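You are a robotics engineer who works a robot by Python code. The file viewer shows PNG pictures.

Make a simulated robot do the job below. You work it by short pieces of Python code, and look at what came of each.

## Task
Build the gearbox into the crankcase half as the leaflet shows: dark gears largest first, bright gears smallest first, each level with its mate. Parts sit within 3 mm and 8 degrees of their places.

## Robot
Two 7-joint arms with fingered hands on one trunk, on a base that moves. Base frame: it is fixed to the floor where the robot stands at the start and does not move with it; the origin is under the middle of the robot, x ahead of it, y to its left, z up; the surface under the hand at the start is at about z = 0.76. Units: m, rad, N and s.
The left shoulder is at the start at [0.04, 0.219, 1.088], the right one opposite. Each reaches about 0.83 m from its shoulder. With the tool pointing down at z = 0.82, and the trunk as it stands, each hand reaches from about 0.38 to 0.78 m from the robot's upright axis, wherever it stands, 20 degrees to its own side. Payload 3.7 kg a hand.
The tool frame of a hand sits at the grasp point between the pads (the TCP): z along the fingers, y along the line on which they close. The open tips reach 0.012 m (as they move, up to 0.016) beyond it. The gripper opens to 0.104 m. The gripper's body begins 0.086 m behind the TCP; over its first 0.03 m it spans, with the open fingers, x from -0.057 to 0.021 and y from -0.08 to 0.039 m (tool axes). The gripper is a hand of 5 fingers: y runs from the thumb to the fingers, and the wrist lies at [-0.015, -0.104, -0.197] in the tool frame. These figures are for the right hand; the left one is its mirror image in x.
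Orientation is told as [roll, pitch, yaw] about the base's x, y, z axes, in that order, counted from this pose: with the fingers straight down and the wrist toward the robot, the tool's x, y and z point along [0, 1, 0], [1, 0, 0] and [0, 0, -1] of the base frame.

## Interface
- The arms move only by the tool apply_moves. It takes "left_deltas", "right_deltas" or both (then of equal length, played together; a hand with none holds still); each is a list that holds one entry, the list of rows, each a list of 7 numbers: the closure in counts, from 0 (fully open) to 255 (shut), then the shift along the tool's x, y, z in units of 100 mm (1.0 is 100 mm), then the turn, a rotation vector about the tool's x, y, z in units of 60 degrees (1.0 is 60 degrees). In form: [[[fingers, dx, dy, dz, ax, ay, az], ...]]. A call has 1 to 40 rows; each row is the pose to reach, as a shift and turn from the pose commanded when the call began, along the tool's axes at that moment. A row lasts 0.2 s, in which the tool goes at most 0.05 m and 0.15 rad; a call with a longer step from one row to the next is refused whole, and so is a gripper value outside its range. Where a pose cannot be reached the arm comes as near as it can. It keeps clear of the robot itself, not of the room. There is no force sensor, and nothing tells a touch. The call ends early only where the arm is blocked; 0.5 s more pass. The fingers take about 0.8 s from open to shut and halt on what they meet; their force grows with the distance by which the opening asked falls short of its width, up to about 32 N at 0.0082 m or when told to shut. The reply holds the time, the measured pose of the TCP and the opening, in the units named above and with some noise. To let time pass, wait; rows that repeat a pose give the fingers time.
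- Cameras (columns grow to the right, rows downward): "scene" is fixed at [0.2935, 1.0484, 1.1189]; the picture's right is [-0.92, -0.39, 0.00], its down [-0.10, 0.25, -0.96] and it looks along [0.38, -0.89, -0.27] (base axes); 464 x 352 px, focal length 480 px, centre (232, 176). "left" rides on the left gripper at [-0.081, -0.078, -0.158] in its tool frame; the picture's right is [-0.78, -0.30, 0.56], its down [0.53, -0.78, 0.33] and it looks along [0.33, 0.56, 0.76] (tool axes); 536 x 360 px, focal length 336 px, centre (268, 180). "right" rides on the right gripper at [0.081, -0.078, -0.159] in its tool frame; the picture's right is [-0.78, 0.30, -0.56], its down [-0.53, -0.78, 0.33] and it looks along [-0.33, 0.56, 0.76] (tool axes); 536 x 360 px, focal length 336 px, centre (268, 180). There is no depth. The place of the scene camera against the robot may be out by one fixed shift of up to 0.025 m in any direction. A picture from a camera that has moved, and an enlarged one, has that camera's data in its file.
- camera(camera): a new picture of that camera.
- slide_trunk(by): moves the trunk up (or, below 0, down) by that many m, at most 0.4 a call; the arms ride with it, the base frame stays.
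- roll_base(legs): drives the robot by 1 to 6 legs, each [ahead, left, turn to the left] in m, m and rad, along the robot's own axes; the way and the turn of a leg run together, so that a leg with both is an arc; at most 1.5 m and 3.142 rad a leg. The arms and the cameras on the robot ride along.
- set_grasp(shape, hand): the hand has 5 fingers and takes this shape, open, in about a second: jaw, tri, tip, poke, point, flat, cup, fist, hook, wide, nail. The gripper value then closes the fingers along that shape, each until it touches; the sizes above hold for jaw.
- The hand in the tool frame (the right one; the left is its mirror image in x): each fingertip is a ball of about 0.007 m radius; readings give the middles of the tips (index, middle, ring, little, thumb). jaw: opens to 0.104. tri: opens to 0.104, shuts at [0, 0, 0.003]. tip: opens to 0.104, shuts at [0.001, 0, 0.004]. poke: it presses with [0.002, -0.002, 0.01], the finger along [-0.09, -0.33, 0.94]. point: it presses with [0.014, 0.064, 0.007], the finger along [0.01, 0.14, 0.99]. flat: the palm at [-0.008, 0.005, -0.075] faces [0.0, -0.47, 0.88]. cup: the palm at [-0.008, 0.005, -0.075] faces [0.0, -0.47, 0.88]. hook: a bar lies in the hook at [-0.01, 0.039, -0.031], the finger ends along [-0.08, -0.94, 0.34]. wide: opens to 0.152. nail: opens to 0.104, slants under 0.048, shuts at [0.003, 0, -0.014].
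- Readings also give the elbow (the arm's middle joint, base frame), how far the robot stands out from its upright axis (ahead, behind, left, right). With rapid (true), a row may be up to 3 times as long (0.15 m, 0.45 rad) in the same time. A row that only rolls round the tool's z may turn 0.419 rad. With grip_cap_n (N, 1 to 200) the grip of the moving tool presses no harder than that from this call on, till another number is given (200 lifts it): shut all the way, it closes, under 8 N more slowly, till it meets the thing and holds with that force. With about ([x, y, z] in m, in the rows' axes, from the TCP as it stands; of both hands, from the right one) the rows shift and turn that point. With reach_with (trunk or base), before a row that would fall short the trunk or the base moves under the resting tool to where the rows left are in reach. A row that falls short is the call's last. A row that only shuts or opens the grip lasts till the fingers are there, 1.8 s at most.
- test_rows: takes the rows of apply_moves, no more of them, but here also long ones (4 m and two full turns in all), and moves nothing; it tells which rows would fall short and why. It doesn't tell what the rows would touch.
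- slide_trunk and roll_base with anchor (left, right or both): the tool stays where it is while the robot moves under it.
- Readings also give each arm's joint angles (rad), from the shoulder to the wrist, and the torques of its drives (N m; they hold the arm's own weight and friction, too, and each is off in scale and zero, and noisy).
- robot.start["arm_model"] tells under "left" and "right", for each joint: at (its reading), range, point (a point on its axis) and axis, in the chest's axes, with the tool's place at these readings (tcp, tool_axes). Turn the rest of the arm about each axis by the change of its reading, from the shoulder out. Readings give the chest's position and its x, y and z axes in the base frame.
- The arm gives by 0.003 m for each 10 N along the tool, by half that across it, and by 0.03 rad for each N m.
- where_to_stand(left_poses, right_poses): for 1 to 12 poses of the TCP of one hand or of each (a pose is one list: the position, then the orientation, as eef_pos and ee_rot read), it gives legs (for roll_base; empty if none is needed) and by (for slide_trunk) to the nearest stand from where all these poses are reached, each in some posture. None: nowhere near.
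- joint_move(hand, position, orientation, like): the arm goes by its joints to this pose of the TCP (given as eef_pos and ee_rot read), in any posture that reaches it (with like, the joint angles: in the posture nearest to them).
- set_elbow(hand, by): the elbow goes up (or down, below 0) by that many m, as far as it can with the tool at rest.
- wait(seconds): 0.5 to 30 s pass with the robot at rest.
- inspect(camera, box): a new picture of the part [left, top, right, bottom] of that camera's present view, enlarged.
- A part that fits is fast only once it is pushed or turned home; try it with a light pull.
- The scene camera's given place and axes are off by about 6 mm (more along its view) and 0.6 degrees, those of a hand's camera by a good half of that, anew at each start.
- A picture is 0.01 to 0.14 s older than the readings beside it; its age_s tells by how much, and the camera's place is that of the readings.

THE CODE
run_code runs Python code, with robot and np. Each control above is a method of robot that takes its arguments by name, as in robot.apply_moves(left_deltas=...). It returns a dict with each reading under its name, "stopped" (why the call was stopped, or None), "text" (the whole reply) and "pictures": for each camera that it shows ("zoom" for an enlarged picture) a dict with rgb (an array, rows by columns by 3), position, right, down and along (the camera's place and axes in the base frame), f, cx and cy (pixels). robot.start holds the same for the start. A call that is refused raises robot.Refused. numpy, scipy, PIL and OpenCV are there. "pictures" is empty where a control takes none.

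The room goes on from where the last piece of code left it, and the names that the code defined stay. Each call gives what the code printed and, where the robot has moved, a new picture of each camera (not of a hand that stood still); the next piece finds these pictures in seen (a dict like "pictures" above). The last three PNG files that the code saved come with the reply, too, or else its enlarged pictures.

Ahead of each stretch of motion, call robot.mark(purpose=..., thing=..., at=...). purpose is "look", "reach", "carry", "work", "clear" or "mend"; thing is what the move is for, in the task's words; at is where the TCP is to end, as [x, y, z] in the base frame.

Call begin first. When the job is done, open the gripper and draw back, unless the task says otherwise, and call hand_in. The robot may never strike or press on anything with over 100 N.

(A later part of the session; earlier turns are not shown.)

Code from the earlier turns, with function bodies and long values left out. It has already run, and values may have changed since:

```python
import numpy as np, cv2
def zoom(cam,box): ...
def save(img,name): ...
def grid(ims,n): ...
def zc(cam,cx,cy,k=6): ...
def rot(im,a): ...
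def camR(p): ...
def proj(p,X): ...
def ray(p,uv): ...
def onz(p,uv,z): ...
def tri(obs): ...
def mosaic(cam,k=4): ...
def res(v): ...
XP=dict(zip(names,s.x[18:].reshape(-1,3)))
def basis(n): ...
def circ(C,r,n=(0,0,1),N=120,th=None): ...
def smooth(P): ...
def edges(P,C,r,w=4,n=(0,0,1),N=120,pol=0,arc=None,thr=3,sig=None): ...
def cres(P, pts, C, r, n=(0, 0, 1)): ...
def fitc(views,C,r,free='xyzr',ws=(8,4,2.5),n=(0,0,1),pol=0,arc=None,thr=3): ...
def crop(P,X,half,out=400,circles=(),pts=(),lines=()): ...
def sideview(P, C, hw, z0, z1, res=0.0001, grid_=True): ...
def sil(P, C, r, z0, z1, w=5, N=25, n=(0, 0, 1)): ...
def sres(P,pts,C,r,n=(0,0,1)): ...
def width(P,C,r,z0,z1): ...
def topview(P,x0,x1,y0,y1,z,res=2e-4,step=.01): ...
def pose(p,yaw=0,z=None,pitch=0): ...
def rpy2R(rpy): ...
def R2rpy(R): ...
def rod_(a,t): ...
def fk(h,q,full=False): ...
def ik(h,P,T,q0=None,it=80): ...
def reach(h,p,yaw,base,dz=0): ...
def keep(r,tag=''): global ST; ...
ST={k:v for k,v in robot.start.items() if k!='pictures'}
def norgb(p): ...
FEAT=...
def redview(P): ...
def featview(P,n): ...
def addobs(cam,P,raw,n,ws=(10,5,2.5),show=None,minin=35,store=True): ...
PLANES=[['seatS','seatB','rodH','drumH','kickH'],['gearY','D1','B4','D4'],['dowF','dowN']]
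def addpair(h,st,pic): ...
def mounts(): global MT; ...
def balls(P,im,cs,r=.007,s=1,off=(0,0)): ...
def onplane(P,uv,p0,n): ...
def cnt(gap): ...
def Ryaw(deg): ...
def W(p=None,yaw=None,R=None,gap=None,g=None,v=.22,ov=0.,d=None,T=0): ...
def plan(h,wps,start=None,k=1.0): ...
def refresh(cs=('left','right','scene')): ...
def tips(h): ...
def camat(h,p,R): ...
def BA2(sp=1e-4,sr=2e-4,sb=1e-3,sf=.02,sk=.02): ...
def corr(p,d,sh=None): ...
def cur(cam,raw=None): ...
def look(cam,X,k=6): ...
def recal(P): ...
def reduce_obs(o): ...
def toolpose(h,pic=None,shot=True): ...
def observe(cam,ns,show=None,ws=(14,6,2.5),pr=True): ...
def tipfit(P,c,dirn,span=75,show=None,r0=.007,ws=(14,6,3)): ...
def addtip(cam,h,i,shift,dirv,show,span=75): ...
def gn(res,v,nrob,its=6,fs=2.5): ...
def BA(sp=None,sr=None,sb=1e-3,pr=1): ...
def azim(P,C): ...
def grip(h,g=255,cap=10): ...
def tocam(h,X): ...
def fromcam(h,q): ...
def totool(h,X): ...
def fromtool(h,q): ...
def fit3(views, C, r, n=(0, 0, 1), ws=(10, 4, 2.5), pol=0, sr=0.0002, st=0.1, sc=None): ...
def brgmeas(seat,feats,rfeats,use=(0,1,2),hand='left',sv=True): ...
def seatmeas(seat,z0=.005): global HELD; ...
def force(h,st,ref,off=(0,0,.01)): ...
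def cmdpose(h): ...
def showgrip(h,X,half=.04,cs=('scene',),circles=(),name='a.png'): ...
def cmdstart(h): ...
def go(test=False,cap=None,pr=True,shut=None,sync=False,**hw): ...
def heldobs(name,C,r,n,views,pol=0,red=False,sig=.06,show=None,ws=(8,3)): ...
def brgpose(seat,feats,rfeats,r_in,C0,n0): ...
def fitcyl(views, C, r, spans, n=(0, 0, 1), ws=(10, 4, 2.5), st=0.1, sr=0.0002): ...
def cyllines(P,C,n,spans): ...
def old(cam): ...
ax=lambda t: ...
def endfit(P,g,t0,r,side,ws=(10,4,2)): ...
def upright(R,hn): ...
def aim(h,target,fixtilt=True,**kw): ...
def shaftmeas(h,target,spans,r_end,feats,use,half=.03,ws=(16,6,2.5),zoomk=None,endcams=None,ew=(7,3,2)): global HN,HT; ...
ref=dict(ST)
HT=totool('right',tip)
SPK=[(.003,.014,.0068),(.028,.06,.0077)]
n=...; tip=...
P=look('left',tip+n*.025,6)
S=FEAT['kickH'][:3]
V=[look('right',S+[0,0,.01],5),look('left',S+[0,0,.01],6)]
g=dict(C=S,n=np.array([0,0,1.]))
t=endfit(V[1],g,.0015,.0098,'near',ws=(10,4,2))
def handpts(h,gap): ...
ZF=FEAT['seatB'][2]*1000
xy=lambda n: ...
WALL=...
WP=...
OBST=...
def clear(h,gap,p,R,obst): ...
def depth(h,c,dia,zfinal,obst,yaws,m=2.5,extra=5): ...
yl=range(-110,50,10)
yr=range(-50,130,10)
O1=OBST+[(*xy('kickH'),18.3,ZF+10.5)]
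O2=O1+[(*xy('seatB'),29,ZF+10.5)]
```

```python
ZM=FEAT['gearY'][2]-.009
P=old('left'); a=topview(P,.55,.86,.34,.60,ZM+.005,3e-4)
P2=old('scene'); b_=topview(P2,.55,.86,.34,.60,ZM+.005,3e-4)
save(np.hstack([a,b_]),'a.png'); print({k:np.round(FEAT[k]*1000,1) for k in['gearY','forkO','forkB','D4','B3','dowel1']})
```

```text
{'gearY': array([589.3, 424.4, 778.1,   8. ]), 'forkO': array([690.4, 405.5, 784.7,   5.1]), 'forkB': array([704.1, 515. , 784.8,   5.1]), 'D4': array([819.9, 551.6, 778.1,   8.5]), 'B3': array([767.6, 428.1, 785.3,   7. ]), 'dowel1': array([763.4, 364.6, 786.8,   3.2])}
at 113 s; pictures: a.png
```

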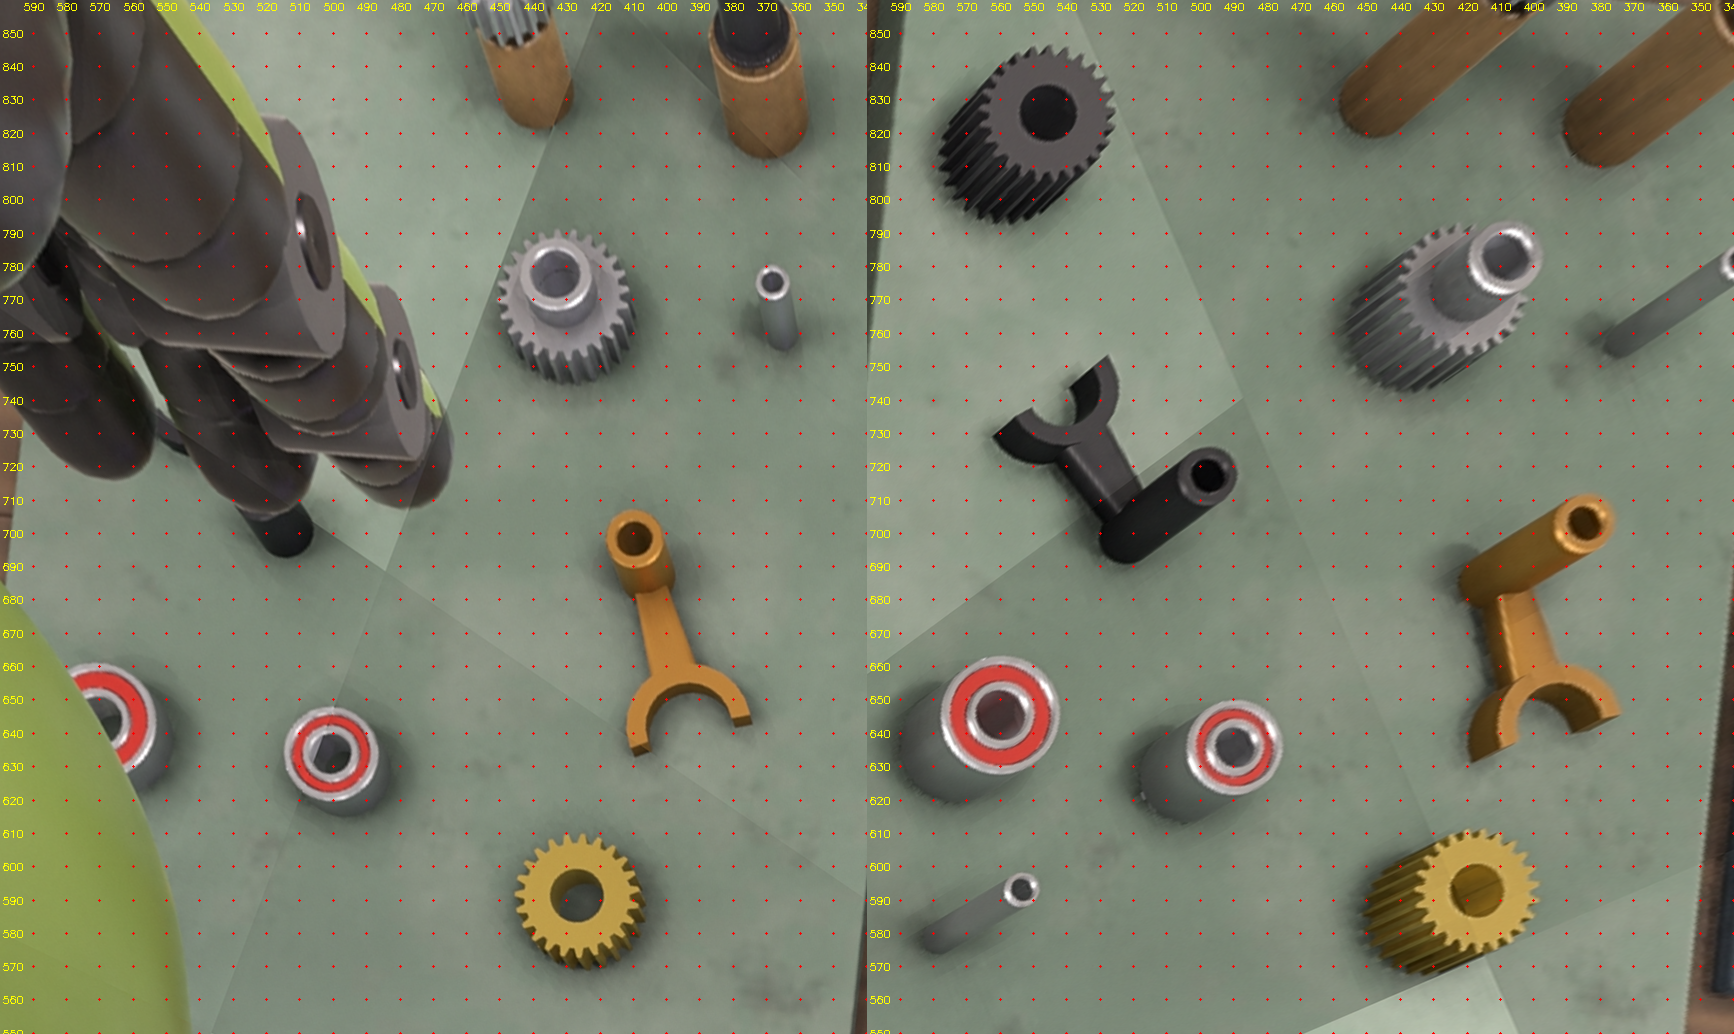

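```python
p=toolpose('right')[0]
robot.mark(purpose='clear',thing='gold shaft',at=[p[0],p[1],.915])
r=go(right=[W(gap=.03),W(np.r_[p[:2],.915],v=.12,ov=.1)],pr=False)
R=Ryaw(-47); b=FEAT['gearY'][:3]; tgt=np.r_[b[:2],ZM+.018]-R@[0,.001,0]
robot.mark(purpose='reach',thing='yellow gear',at=(tgt-[0,0,.007]).tolist())
r=go(right=[W([.60,-.12,1.03],yaw=52,gap=.07)],left=[W(np.r_[tgt[:2],.86],R=R,gap=.048),W(tgt,v=.1,ov=.6)],sync=True)
sh=[]; observe('left',['gearY','forkO','dowel1'],sh,ws=(25,8,3)); observe('right',['drumH','dowN','dowF','crankI','D1','D2'],sh,ws=(20,8,3)); BA(pr=1)
b=FEAT['gearY'][:3]; print(totool('left',b)*1000,toolpose('left')[0]*1000,cmdpose('left')*1000)
V=showgrip('left',b,circles=[(b,FEAT['gearY'][3])])
```

```text
right t 117.9 n 9 at [ 598.56 -121.43 1031.64] rpy [-0.04 -0.47 51.46] err [-1.44 -1.43  1.64] [ 0.34 -0.32 -0.54] gap 0.0681 stopped None
left t 117.9 n 9 at [587.03 422.84 786.34] rpy [ -0.11   0.02 -47.19] err [-1.62 -2.32 -0.79] [-0.06  0.1  -0.19] gap 0.0481 stopped None
left gearY ok [-0.31  0.72] dr -0.01 med 0.18 [120]
right drumH ok [0.2  0.41] dr 0.00 med 0.09 [120]
right dowN ok [0.14 0.68] dr -0.02 med 0.14 [106]
right dowF ok [0.26 0.44] dr -0.00 med 0.12 [118]
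right crankI ok [0.28 0.6 ] dr -0.00 med 0.38 [87]
right D1 ok [-0.15  0.13] dr 0.16 med 0.15 [119]
right D2 ok [0.11 0.43] dr -0.02 med 0.40 [101]
cost 165.8 n 264 base [0.4758 0.5355 1.2435]
left [-3.38 -1.42 -5.93 -0.86 -2.52 -2.12 -2.91] sd [0.3  0.3  0.47 0.66 0.58 0.52 1.41]
right [ 2.07 -3.38  4.2  -5.35  1.14  5.13  2.03] sd [0.36 0.4  0.55 0.76 0.78 0.56 1.49]
scene [-8.23  5.08  6.71 -4.42 -1.22 -2.25 -2.6 ] sd [0.63 0.57 2.87 0.41 0.6  0.52 3.12]
('left', 117.9) [-0.04 -0.65  0.13  0.1  -0.01 -0.  ]
('right', 117.9) [-0.12  0.26  0.41  0.03 -0.08 -0.28]
rms mm 0.042 [('left', 'dowN', 108.7, array([-0.32,  0.06]))]
[ 3.1445 -0.2292  8.4049] [587.2305 422.2026 786.484 ] [0.6268 2.2791 0.3616]
at 118 s; pictures: scene, right, left, a.png
```

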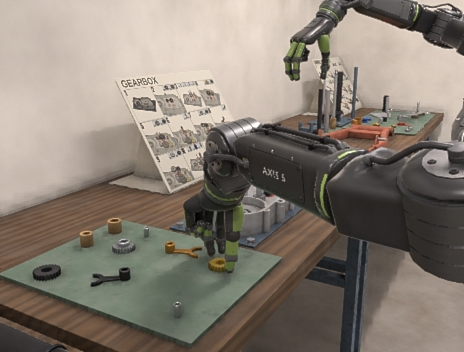

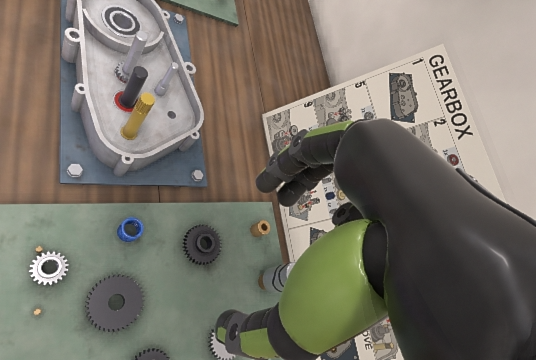

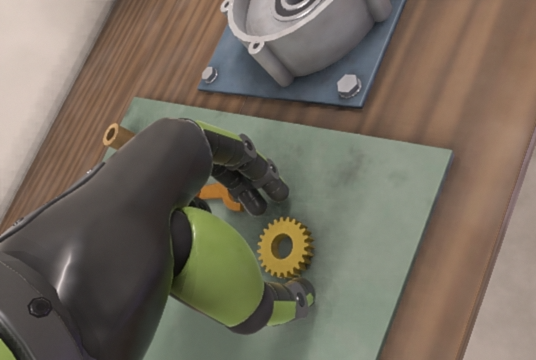

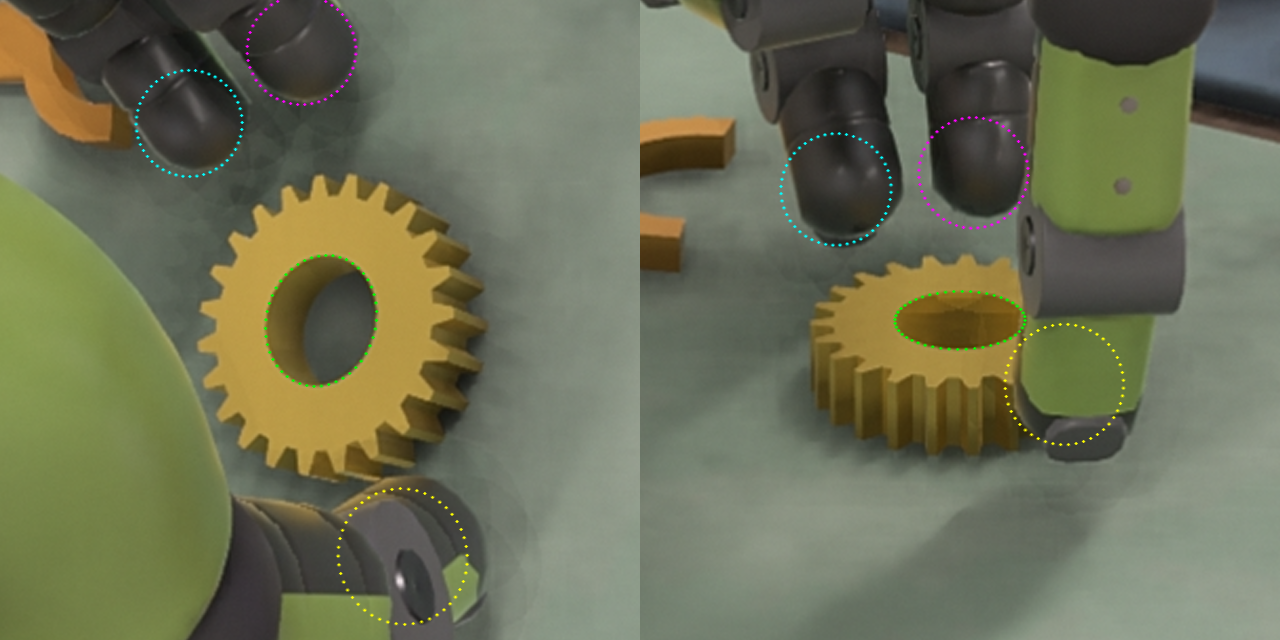

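```python
def tiptri(h,i,dirs,cs):
    p,R=toolpose(h); c=p+R@np.array(ST[h+'_fingertips'][i]); ob=[]
    for cam,dv in zip(cs,dirs):
        P=look(cam,c,6 if cam!=h else 4); C,r_=tipfit(P,c,R@np.array(dv),70,sh,ws=(12,5,3)); ob.append((P,proj(P,C)))
    X,e=tri(ob); return np.round(R.T@(X-p)*1000,1),np.round(np.array(e)*1000,2)
sh=[]; print(ST['left_fingertips'])
for i in(0,1): print(i,tiptri('left',i,[(0,-.3,1),(-.3,-.6,1)],['left','scene']))
P=look('scene',tips('left')[4],6); p,R=toolpose('left'); th=tips('left')[4]
sh.append(sideview(P,th-R[:,1]*.004,.015,th[2]-.015,th[2]+.015,1e-4))
save(grid(sh,5),'a.png'); print(p*1000,th*1000,ZM)
```

```text
[[-0.0092, 0.0316, 0.0044], [0.0093, 0.0313, 0.0037], [0.0249, -0.0066, -0.0569], [0.036, -0.0078, -0.0618], [0.0005, -0.0317, 0.0027]]
0 (array([-10.2,  31.4,   3.4]), array([0.16, 0.16]))
1 (array([ 7.8, 31.1,  2.1]), array([0.51, 0.51]))
[587.2305 422.2026 786.484 ] [566.0498 445.7943 783.793 ] 0.769128891015756
at 118 s; pictures: a.png
```

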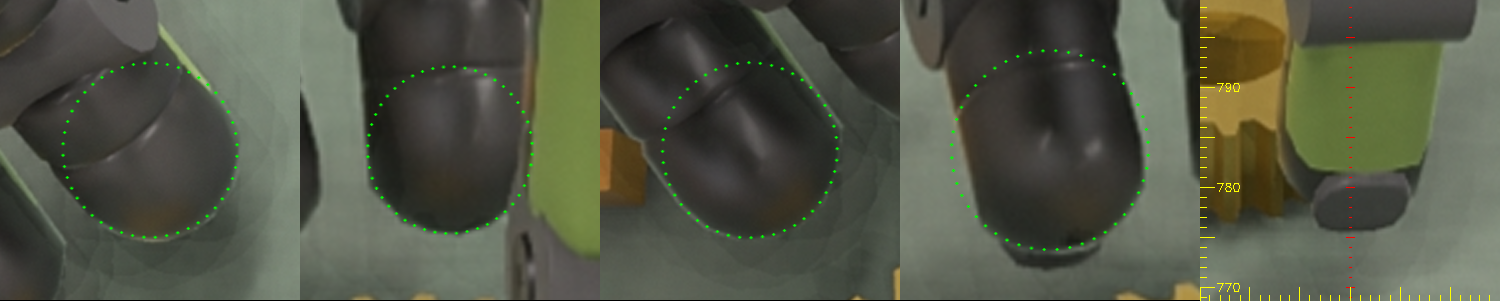

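```python
ref=dict(ST); R=Ryaw(-47); b=FEAT['gearY'][:3]; tgt=np.r_[b[:2],ZM+.0106]-R@[-.0005,.0008,0]
r=go(left=[W(tgt,R=R,gap=.043,T=.7)],shut='left',cap=5)
observe('left',['crankI'],pr=False); BA(pr=0); print(toolpose('left')[0]*1000,tgt*1000,force('left',ST,ref),ST['left_fingertips'])
b=FEAT['gearY'][:3]; V=[look('left',b,4),look('scene',b,6)]
f=fit3(V,b,FEAT['gearY'][3],ws=(24,8,3),st=.01); print(f['C']*1000,f['r']*2000,f['tilt'],f['med'],b*1000,totool('left',f['C'])*1000)
save(grid([crop(P,b,.034,700,[(f['C'],f['r'],f['n'])]) for P in V],2),'a.png')
```

```text
left t 120.4 n 4 at [590.14 426.57 781.3 ] rpy [ -0.11  -0.03 -46.66] err [0.95 1.14 1.58] [-0.1   0.07  0.34] gap 0.026 stopped None
left crankI out of view
[590.1369 426.5693 781.3041] [589.1875 425.4243 779.7289] (array([-0.2,  0.4,  0.1]), array([-0.28,  0.29,  0.01, -0.  , -0.01,  0.03,  0.06])) [[-0.009, 0.0202, 0.0046], [0.0091, 0.0196, 0.0041], [0.0239, -0.0071, -0.0601], [0.036, -0.0082, -0.066], [-0.0004, -0.0214, 0.0031]]
[588.8497 425.5214 778.504 ] 15.963901850817392 [-0.0948  0.124 ] [np.float64(0.15), np.float64(0.49)] [589.3676 424.4984 778.0723] [-1.6498 -0.1224  2.8033]
at 120 s; pictures: scene, left, a.png
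```

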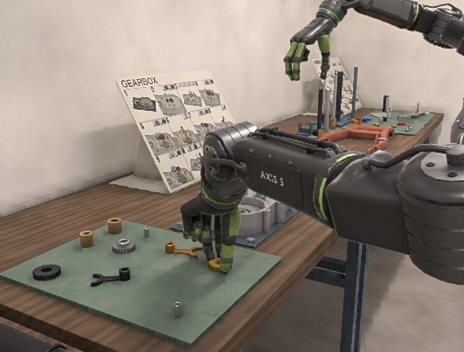

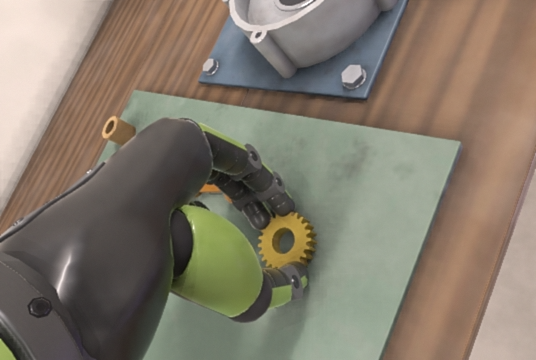

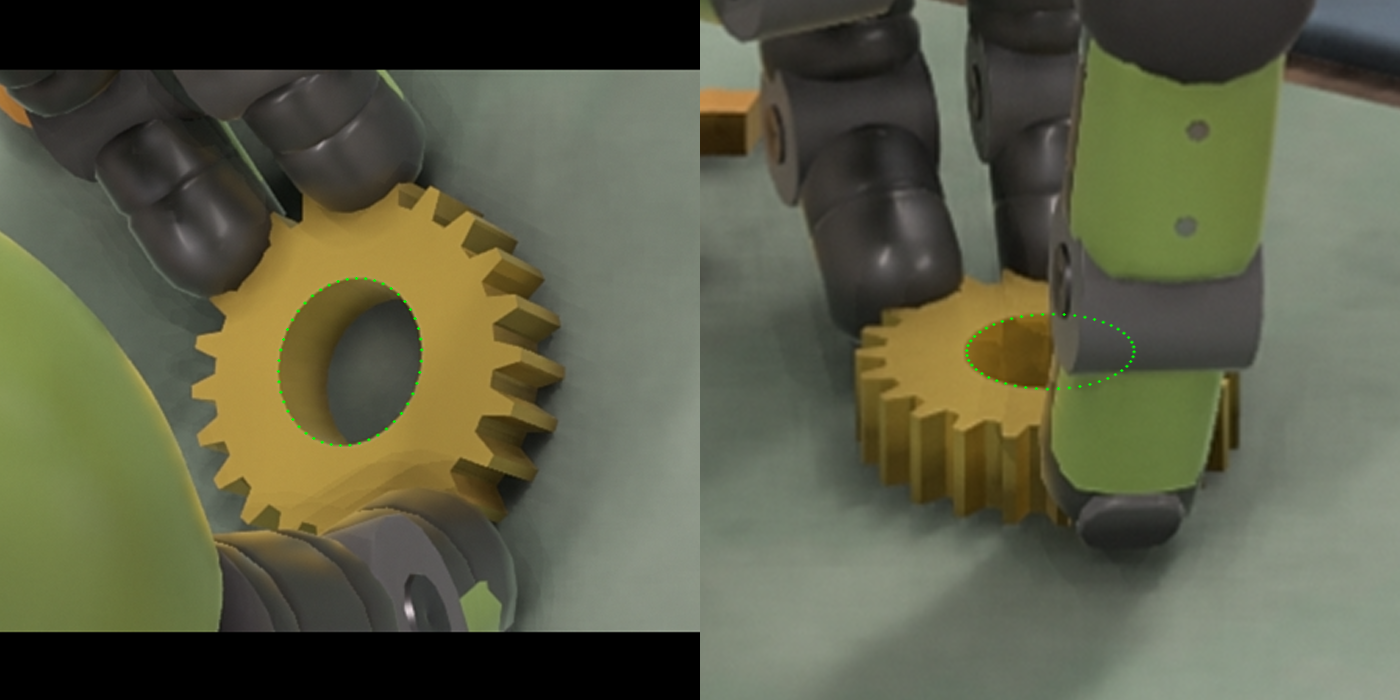

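```python
HELD=totool('left',f['C']); HR=f['r']; HN=np.array([0,0,-1.])
observe('right',['drumH','dowN','dowF','crankI'],pr=False); BA(pr=0)
SHF={'in':('seatS',.0068,.0808,(.02,.075),.0056),'out':('seatB',.0082,.0665,(.01,.06),.0069),'kick':('kickH',.0077,.084,(.006,.058),.0072),'rod':('rodH',.0048,.062,(.025,.057),.0038)}
TOP={}; ims=[]
for k,(hn,r_,L_,sp,rt) in SHF.items():
    S=FEAT[hn][:3]; P=look('right',S+[0,0,L_],6); g=dict(C=S,n=np.array([0,0,1.]))
    f_=fitc([P],S+[0,0,L_],rt if k!='kick' else .0074,free='xy',ws=(14,6,3)); d=ray(P,proj(P,f_['C'])); 
    X,e=tri([(P,proj(P,f_['C'])),(dict(position=S+[0,0,1.],right=[1,0,0],down=[0,-1,0],along=[0,0,-1],f=1,cx=0,cy=0),(0,0))]); print(k,(f_['C']-S)*1000,f_['med'],'on axis',(X-S)*1000)
    TOP[k]=np.r_[S[:2],X[2]]; ims.append(crop(P,f_['C'],.012,400,[(f_['C'],f_['r'])]))
save(grid(ims,4),'b.png')
R=Ryaw(-45); tgt=TOP['kick']+[0,0,.009+.006]-R@HELD; p=toolpose('left')[0]
robot.mark(purpose='carry',thing='yellow gear',at=[tgt[0],tgt[1],.812])
r=go(left=[W(d=[0,0,.025],v=.05),W(np.r_[p[:2],.905],v=.15,ov=.6),W(np.r_[tgt[:2],.905],R=R,v=.18,ov=.5),W(tgt,v=.05,ov=.2)],sync=True); ref=dict(ST)
```

```text
in [-0.2428 -0.5807 80.8   ] 0.13861038528787956 on axis [ 0.0152 -0.0073 80.1608]
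out [-0.2648  0.3461 66.5   ] 1.2772782879737292 on axis [-0.1748  0.0948 66.7144]
kick [-1.2304 -1.3821 84.    ] 1.4342671394026343 on axis [-0.1218  0.0781 81.5293]
rod [-0.165   0.1865 62.    ] 0.639681142235574 on axis [-0.0997  0.0679 62.0652]
left t 125.8 n 21 at [616.84  65.17 891.52] rpy [ -0.17  -0.03 -45.28] err [-0.14 -1.64  1.17] [-0.14  0.1  -0.28] gap 0.0001 stopped None
at 126 s; pictures: scene, left, b.png
```

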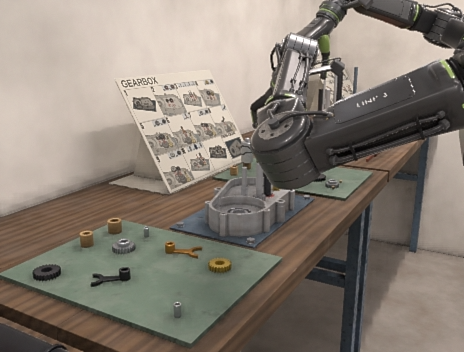

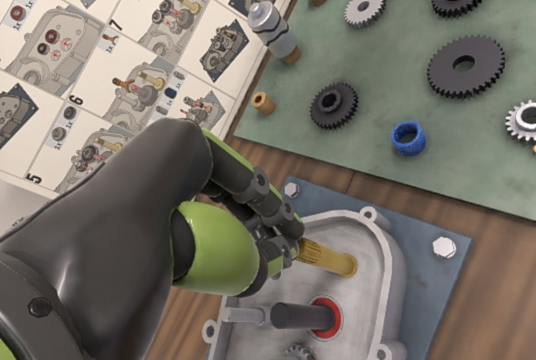

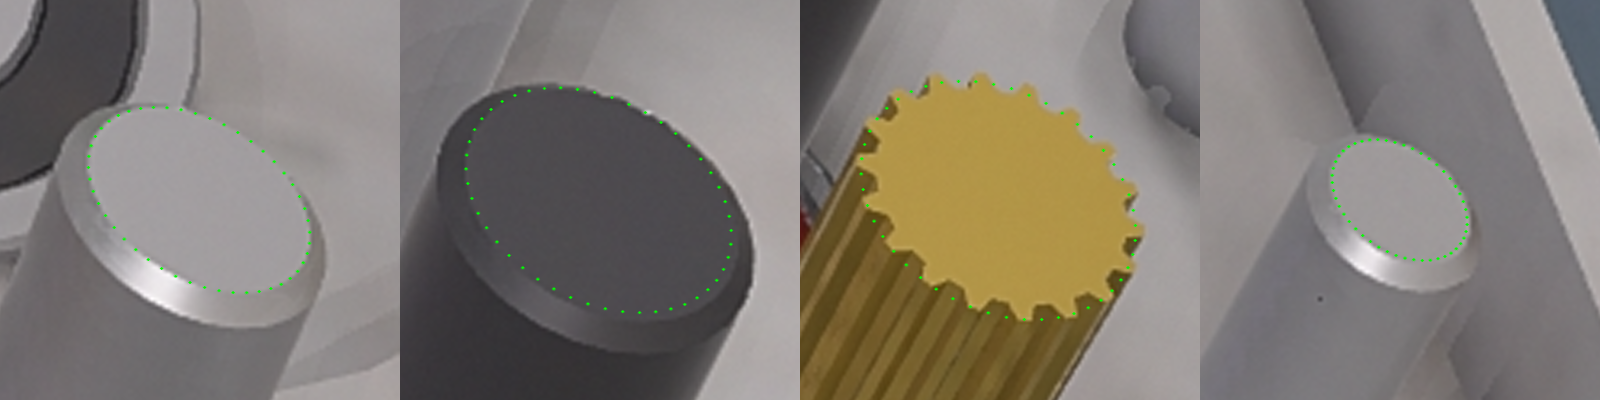

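```python
a=zoom('right',[20,0,290,181]); b_=zoom('scene',[120,150,340,317]); c=zoom('scene',[0,200,200,352]); d=zoom('right',[0,0,536,360])
save(grid([cv2.resize(x['rgb'],None,fx=1.5,fy=1.5,interpolation=cv2.INTER_CUBIC) for x in(a,d,b_,c)],2),'a.png'); print(ST['left_fingertips'])
```

```text
[[-0.0085, 0.0033, 0.004], [0.0094, 0.0039, 0.0028], [0.025, -0.0055, -0.0638], [0.0366, -0.0061, -0.07], [-0.0002, -0.0051, 0.0022]]
at 126 s; pictures: a.png
```

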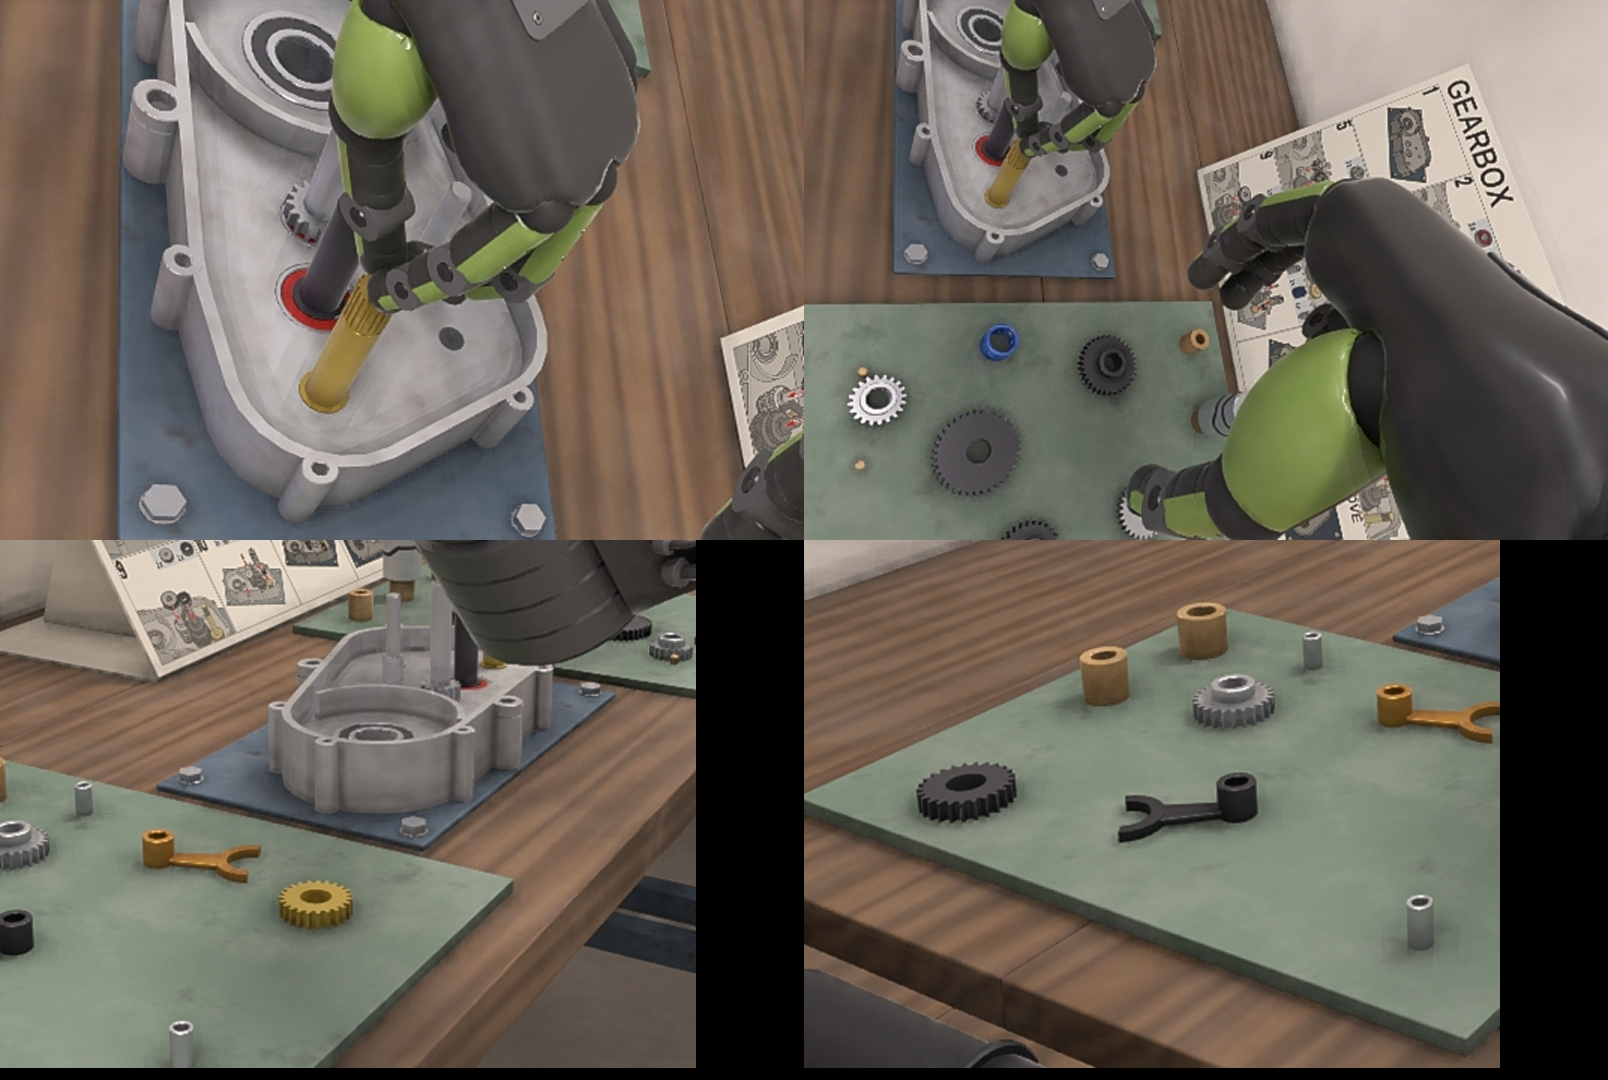

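```python
OBS_Y=FEAT['gearY'].copy(); P=look('scene',FEAT['gearY'][:3],6); f=fitc([P],FEAT['gearY'][:3],FEAT['gearY'][3],free='xy',ws=(16,6,2.5)); print(f['C']*1000,f['med'],FEAT['gearY'][:3]*1000)
FEAT['gY2']=np.r_[f['C'],FEAT['gearY'][3]]; PLANES[1].append('gY2'); addobs('scene',P,P['raw'],'gY2',ws=(4,2.5))
R=Ryaw(-25); b=f['C']; tgt=np.r_[b[:2],ZM+.018]-R@[0,.0005,0]+[.001,.001,0]
robot.mark(purpose='mend',thing='yellow gear',at=(tgt-[0,0,.007]).tolist())
r=go(left=[W(np.r_[toolpose('left')[0][:2],.905],v=.1),W(np.r_[tgt[:2],.88],R=R,gap=.046,ov=.8),W(tgt,v=.12,ov=.35)],sync=True)
sh=[]; observe('left',['gY2','forkO','dowel1','B3'],sh,ws=(25,8,3)); BA(pr=1)
b=FEAT['gY2'][:3]; print(totool('left',b)*1000,toolpose('left')[0]*1000,cmdpose('left')*1000)
V=showgrip('left',b,circles=[(b,FEAT['gY2'][3])])
```

```text
[589.1645 425.8596 778.0744] 0.10535114800989674 [589.3722 424.4997 778.0744]
left t 130.2 n 17 at [591.03 424.88 789.07] rpy [  0.12  -0.19 -25.15] err [ 1.32 -2.2   1.94] [ 0.03 -0.23 -0.15] gap 0.0457 stopped None
left gY2 ok [ 0.63 -0.67] dr -0.01 med 0.16 [120]
left dowel1 BAD [-0.74 -0.25] dr 0.94 med 0.52 [74]
cost 167.2 n 270 base [0.4533 0.5232 1.2558]
left [-3.4  -1.39 -5.95 -0.76 -2.49 -2.1  -2.78] sd [0.3  0.29 0.47 0.65 0.58 0.51 1.4 ]
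right [ 2.07 -3.42  4.18 -5.48  1.13  5.12  2.08] sd [0.36 0.4  0.54 0.75 0.77 0.55 1.47]
scene [-8.31  4.98  6.89 -4.5  -1.15 -2.33 -2.73] sd [0.63 0.56 2.86 0.41 0.59 0.51 3.11]
('left', 130.2) [ 0.04  0.68 -0.13 -0.1   0.01  0.  ]
rms mm 0.042 [('left', 'dowN', 108.7, array([-0.32,  0.06]))]
[-0.3273 -1.3802 10.8435] [590.593  425.4112 788.9195] [-1.3949  1.6269 -1.3557]
at 130 s; pictures: scene, left, a.png
```

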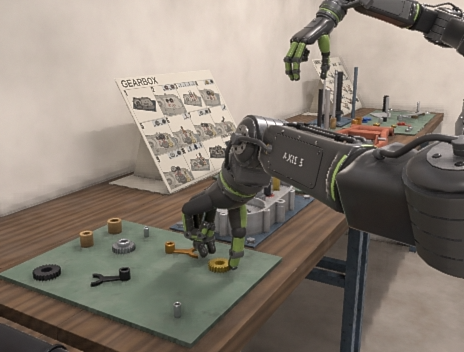

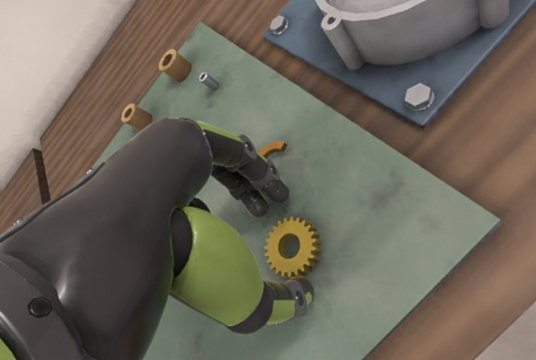

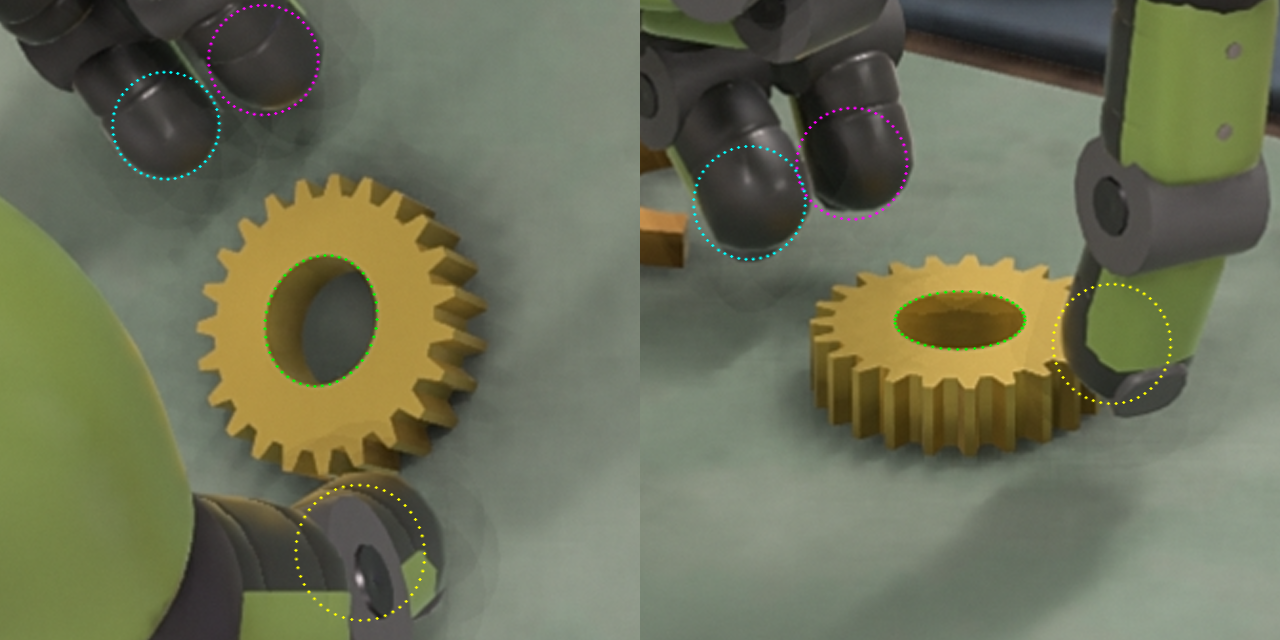

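```python
ref=dict(ST); R=Ryaw(-25); b=FEAT['gY2'][:3]; tgt=np.r_[b[:2],ZM+.0088]-R@[-.0005,.0005,0]
r=go(left=[W(tgt,R=R,gap=.035,T=.8)])
observe('left',['gY2'],pr=False); BA(pr=0); print(toolpose('left')[0]*1000,ZM,force('left',ST,ref),ST['left_fingertips'],totool('left',FEAT['gY2'][:3])*1000)
V=showgrip('left',b,half=.035,circles=[(b,.015)])
```

```text
left t 131.5 n 4 at [586.82 425.63 779.52] rpy [ -0.02   0.21 -24.8 ] err [-2.18 -0.74  1.59] [0.07 0.2  0.2 ] gap 0.0349 stopped None
[587.5829 424.8051 779.7996] 0.769128891015756 (array([ 1.4, -1.2, -4.8]), array([-0.11,  1.  , -0.29,  0.13,  0.02,  0.11, -0.11])) [[-0.008, 0.0233, 0.0032], [0.0093, 0.0227, 0.0034], [0.0251, -0.0073, -0.0576], [0.036, -0.0076, -0.0639], [0.0005, -0.0253, 0.0025]] [1.6175 0.9845 1.7214]
at 132 s; pictures: scene, left, a.png
```

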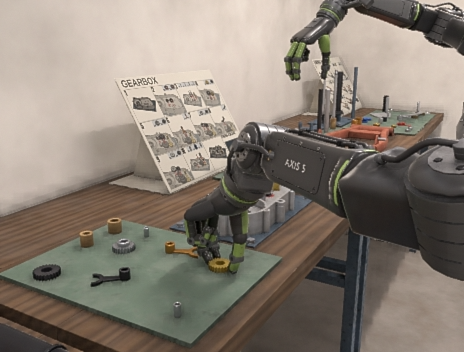

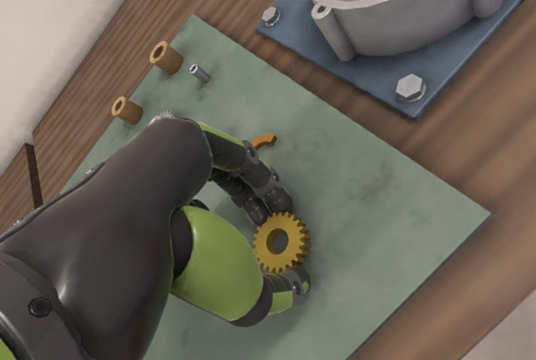

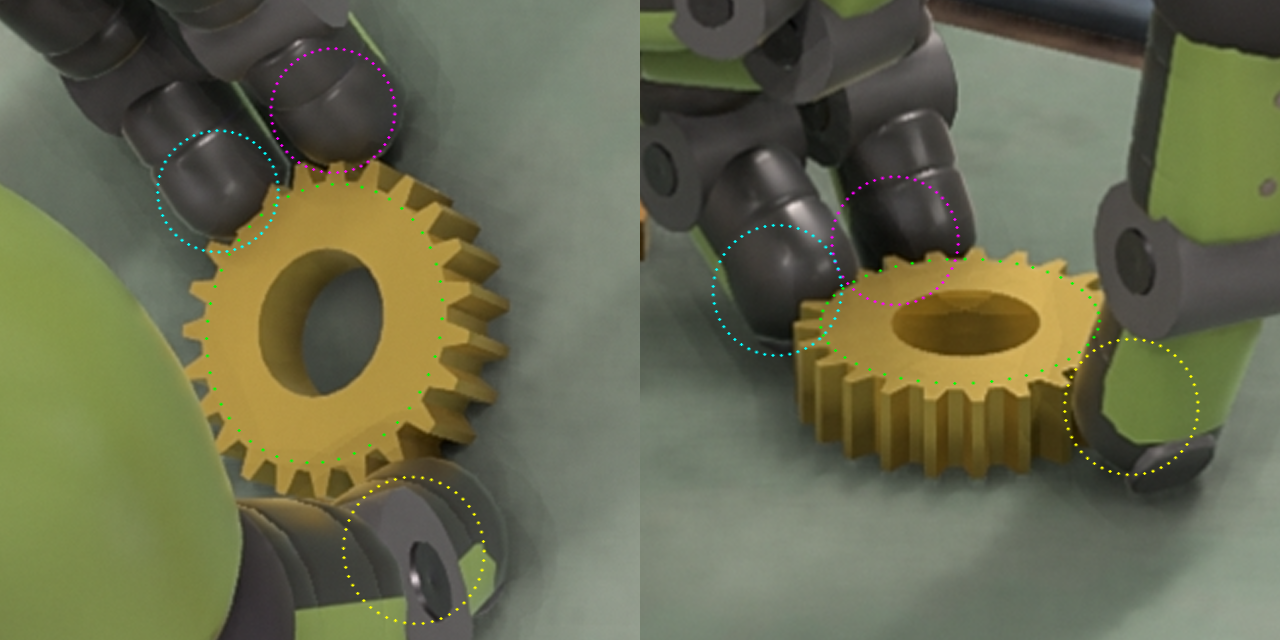

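```python
def gearinhand(h,c0,r_,cs=('scene',),show=True,ws=(20,8,3),n0=(0,0,1),half=.034,st=.05):
    V=[look(h,c0,4)]+[look(c,c0,6) for c in cs]
    f=fit3(V,c0,r_,n=n0,ws=ws,st=st,sr=5e-5); print('C',f['C']*1000,'dia %.2f'%(f['r']*2000),'tilt',f['tilt'],f['med'],'in hand',totool(h,f['C'])*1000)
    if show: save(grid([crop(P,f['C'],half,640,[(f['C'],f['r'],f['n'])]) for P in V],len(V)),'a.png')
    return f,V
r=grip('left',255,3.5); print(force('left',ST,ref))
f,V=gearinhand('left',FEAT['gY2'][:3],FEAT['gY2'][3]); Vg=V; HELD=totool('left',f['C'])
robot.mark(purpose='carry',thing='yellow gear',at=[.616,.066,.812])
r=go(left=[W(d=[0,0,.014],T=.9)]); print(ST['left_fingertips'])
f,V=gearinhand('left',fromtool('left',HELD),FEAT['gY2'][3])
save(grid([crop(P,f['C'] if i>1 else FEAT['gY2'][:3],.034,600) for i,P in enumerate(Vg+V)],2),'a.png')
```

```text
t 132.5 gap 0.0247 [[-0.0091, 0.017, 0.0042], [0.0081, 0.0202, 0.0038], [-0.0003, -0.0231, 0.0032]] None
(array([ 1.8, -1.3, -5.5]), array([-0.55,  0.74, -0.01,  0.02,  0.04,  0.09, -0.1 ]))
C [587.4945 427.6505 778.395 ] dia 16.00 tilt [-0.002  -0.0892] [np.float64(0.11), np.float64(0.92)] in hand [ 2.3742 -0.9353  2.7477]
left t 133.7 n 5 at [588.52 426.38 792.  ] rpy [ -0.13   0.04 -24.79] err [ 1.16  1.28 -3.14] [-0.18 -0.15  0.09] gap 0.0221 stopped None
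[[-0.0091, 0.0182, 0.004], [0.0078, 0.0215, 0.0035], [0.0253, -0.0057, -0.0622], [0.036, -0.0065, -0.0668], [0.0001, -0.0221, 0.0024]]
C [590.082  428.7462 788.2203] dia 16.04 tilt [0.9651 1.385 ] [np.float64(0.14), np.float64(1.37)] in hand [2.8155 0.4322 3.7696]
at 134 s; pictures: scene, left, a.png
```

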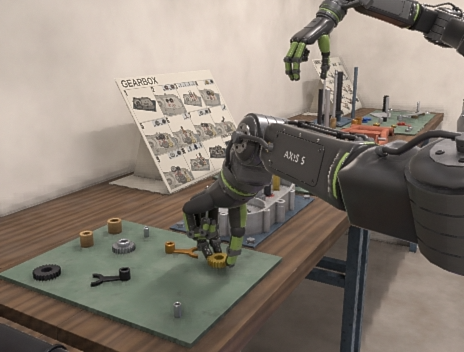

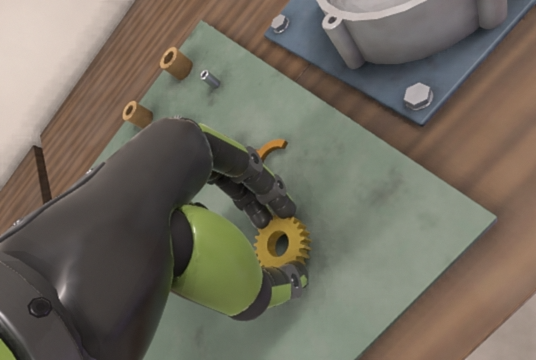

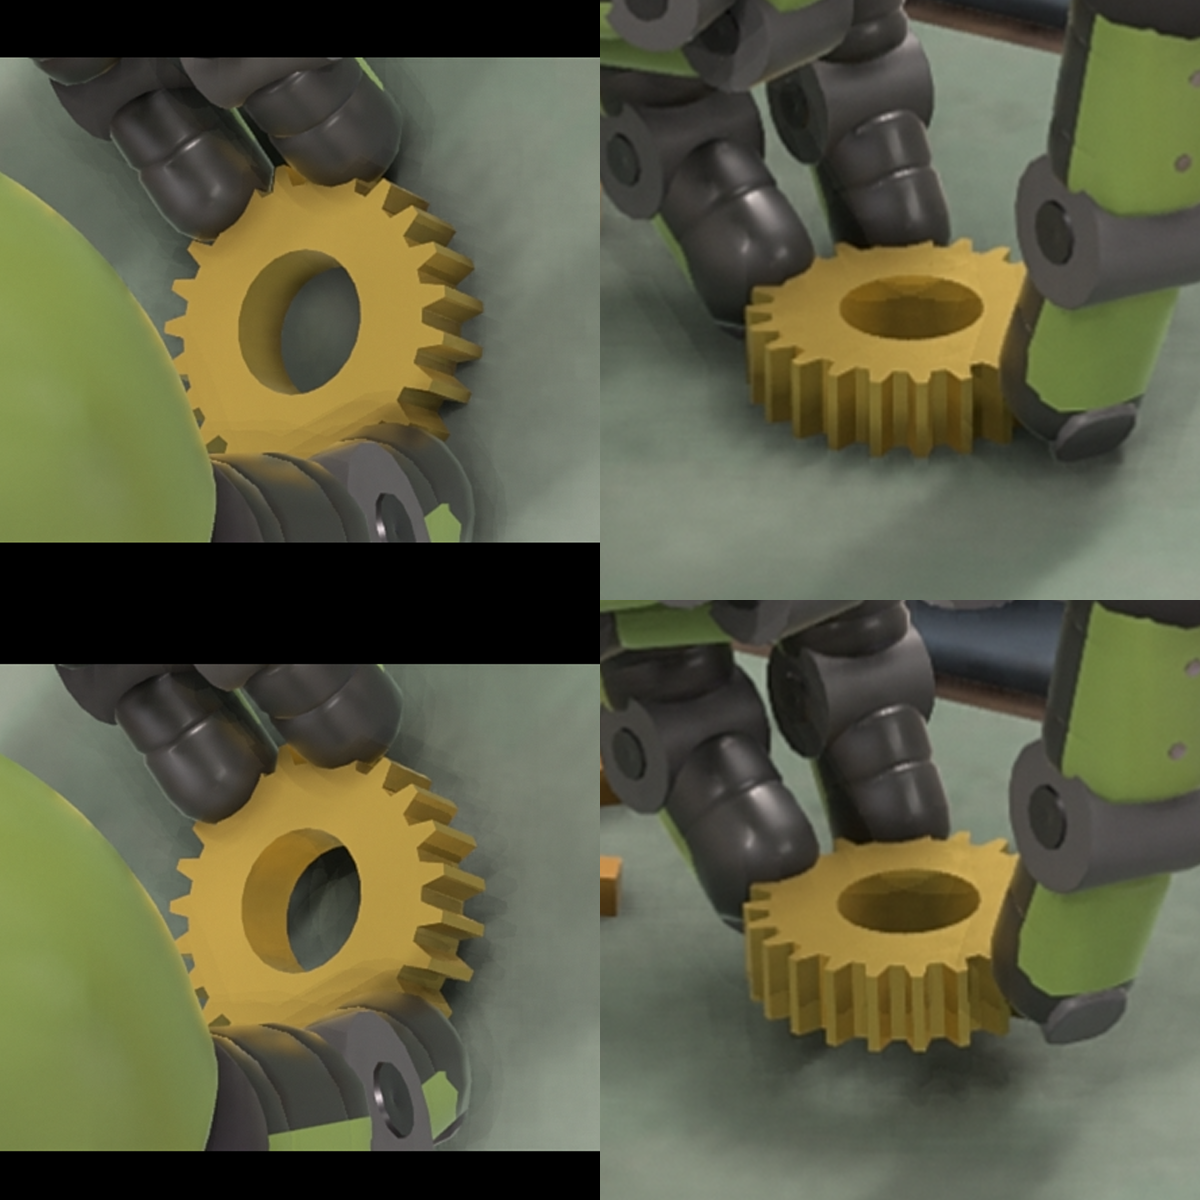

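```python
HELD=totool('left',f['C']); HR=FEAT['gY2'][3]; HN=toolpose('left')[1].T@f['n']; E0=fitc([V[0]],f['C'],HR,free='xyr',ws=(4,2.5),n=f['n'])
R=Ryaw(-45); TOP['kick']=FEAT['kickH'][:3]+[0,0,.0818]; tgt=TOP['kick']+[0,0,.009+.006]-R@HELD+[0,.001,-.0005]; p=toolpose('left')[0]
r=go(left=[W(np.r_[p[:2],.90],v=.12),W(np.r_[tgt[:2],.90],R=R,v=.17,ov=.75),W(tgt,v=.05,ov=.2)],sync=True); ref=dict(ST)
print(ST['left_fingertips'])
observe('left',['D1','D2','drumH','dowN'],pr=True); observe('right',['drumH','dowN','dowF','D1','D2'],pr=False); BA(pr=0)
f,V=gearinhand('left',fromtool('left',HELD),HR,cs=('right',),n0=toolpose('left')[1]@HN); print(HELD*1000,(f['C']-TOP['kick'])*1000)
```

```text
left t 138.2 n 20 at [613.39  62.54 889.57] rpy [  0.1    0.37 -44.91] err [-0.03 -2.49 -1.52] [0.34 0.19 0.09] gap 0.0001 stopped None
[[-0.0098, 0.0031, 0.0035], [0.0089, 0.0031, 0.0032], [0.0252, -0.0054, -0.0605], [0.0368, -0.0068, -0.0668], [0.0, -0.0069, 0.0013]]
left D1 ok [-2.04  0.25] dr -0.02 med 0.16 [115]
left D2 ok [-2.61  0.31] dr -0.16 med 0.12 [115]
left drumH ok [-2.69 -0.62] dr -0.01 med 0.18 [38]
left dowN out of view
C [621.2014  66.809  883.1191] dia 16.00 tilt [-6.1922  7.8966] [np.float64(0.68), np.float64(0.85)] in hand [7.0249 1.6529 7.5794]
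[2.8155 0.4322 3.7696] [ 5.4764  1.0907 10.2994]
at 138 s; pictures: scene, left, a.png
```

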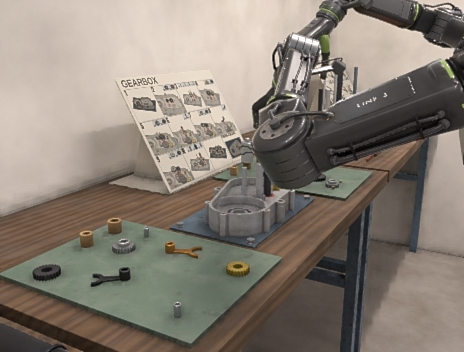

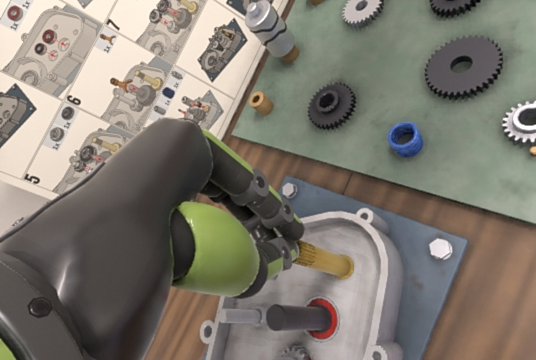

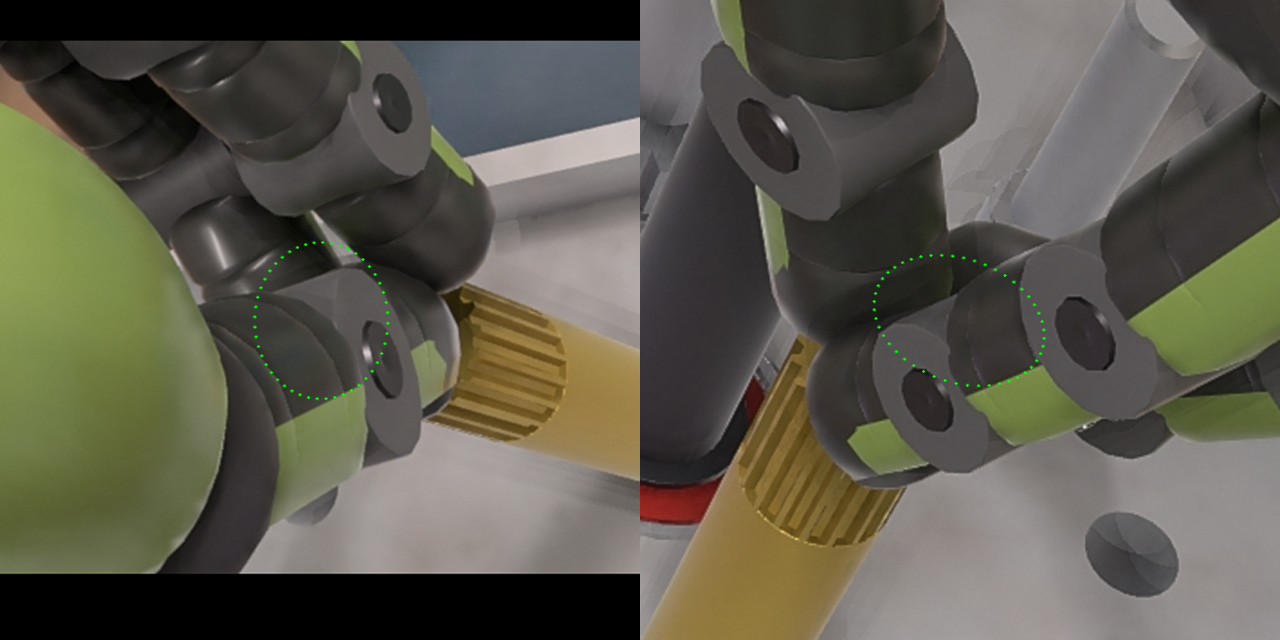

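```python
Pl,Ps=Vg; G=np.array([.5874945,.4276505,.778395])
save(np.hstack([cv2.resize(Ps['rgb'],None,fx=3,fy=3,interpolation=cv2.INTER_CUBIC)]),'a.png')
save(cv2.resize(Pl['rgb'],None,fx=2.5,fy=2.5,interpolation=cv2.INTER_CUBIC),'b.png')
print(proj(Ps,G)*3,proj(Pl,G)*2.5,Ps['f']/np.linalg.norm(G-Ps['position'])*3/1000,Pl['f']/np.linalg.norm(G-Pl['position'])*2.5/1000)
```

```text
[710.591  550.5934] [670.7937 489.4902] 11.39871744951418 16.426529820077917
at 138 s; pictures: a.png, b.png
```

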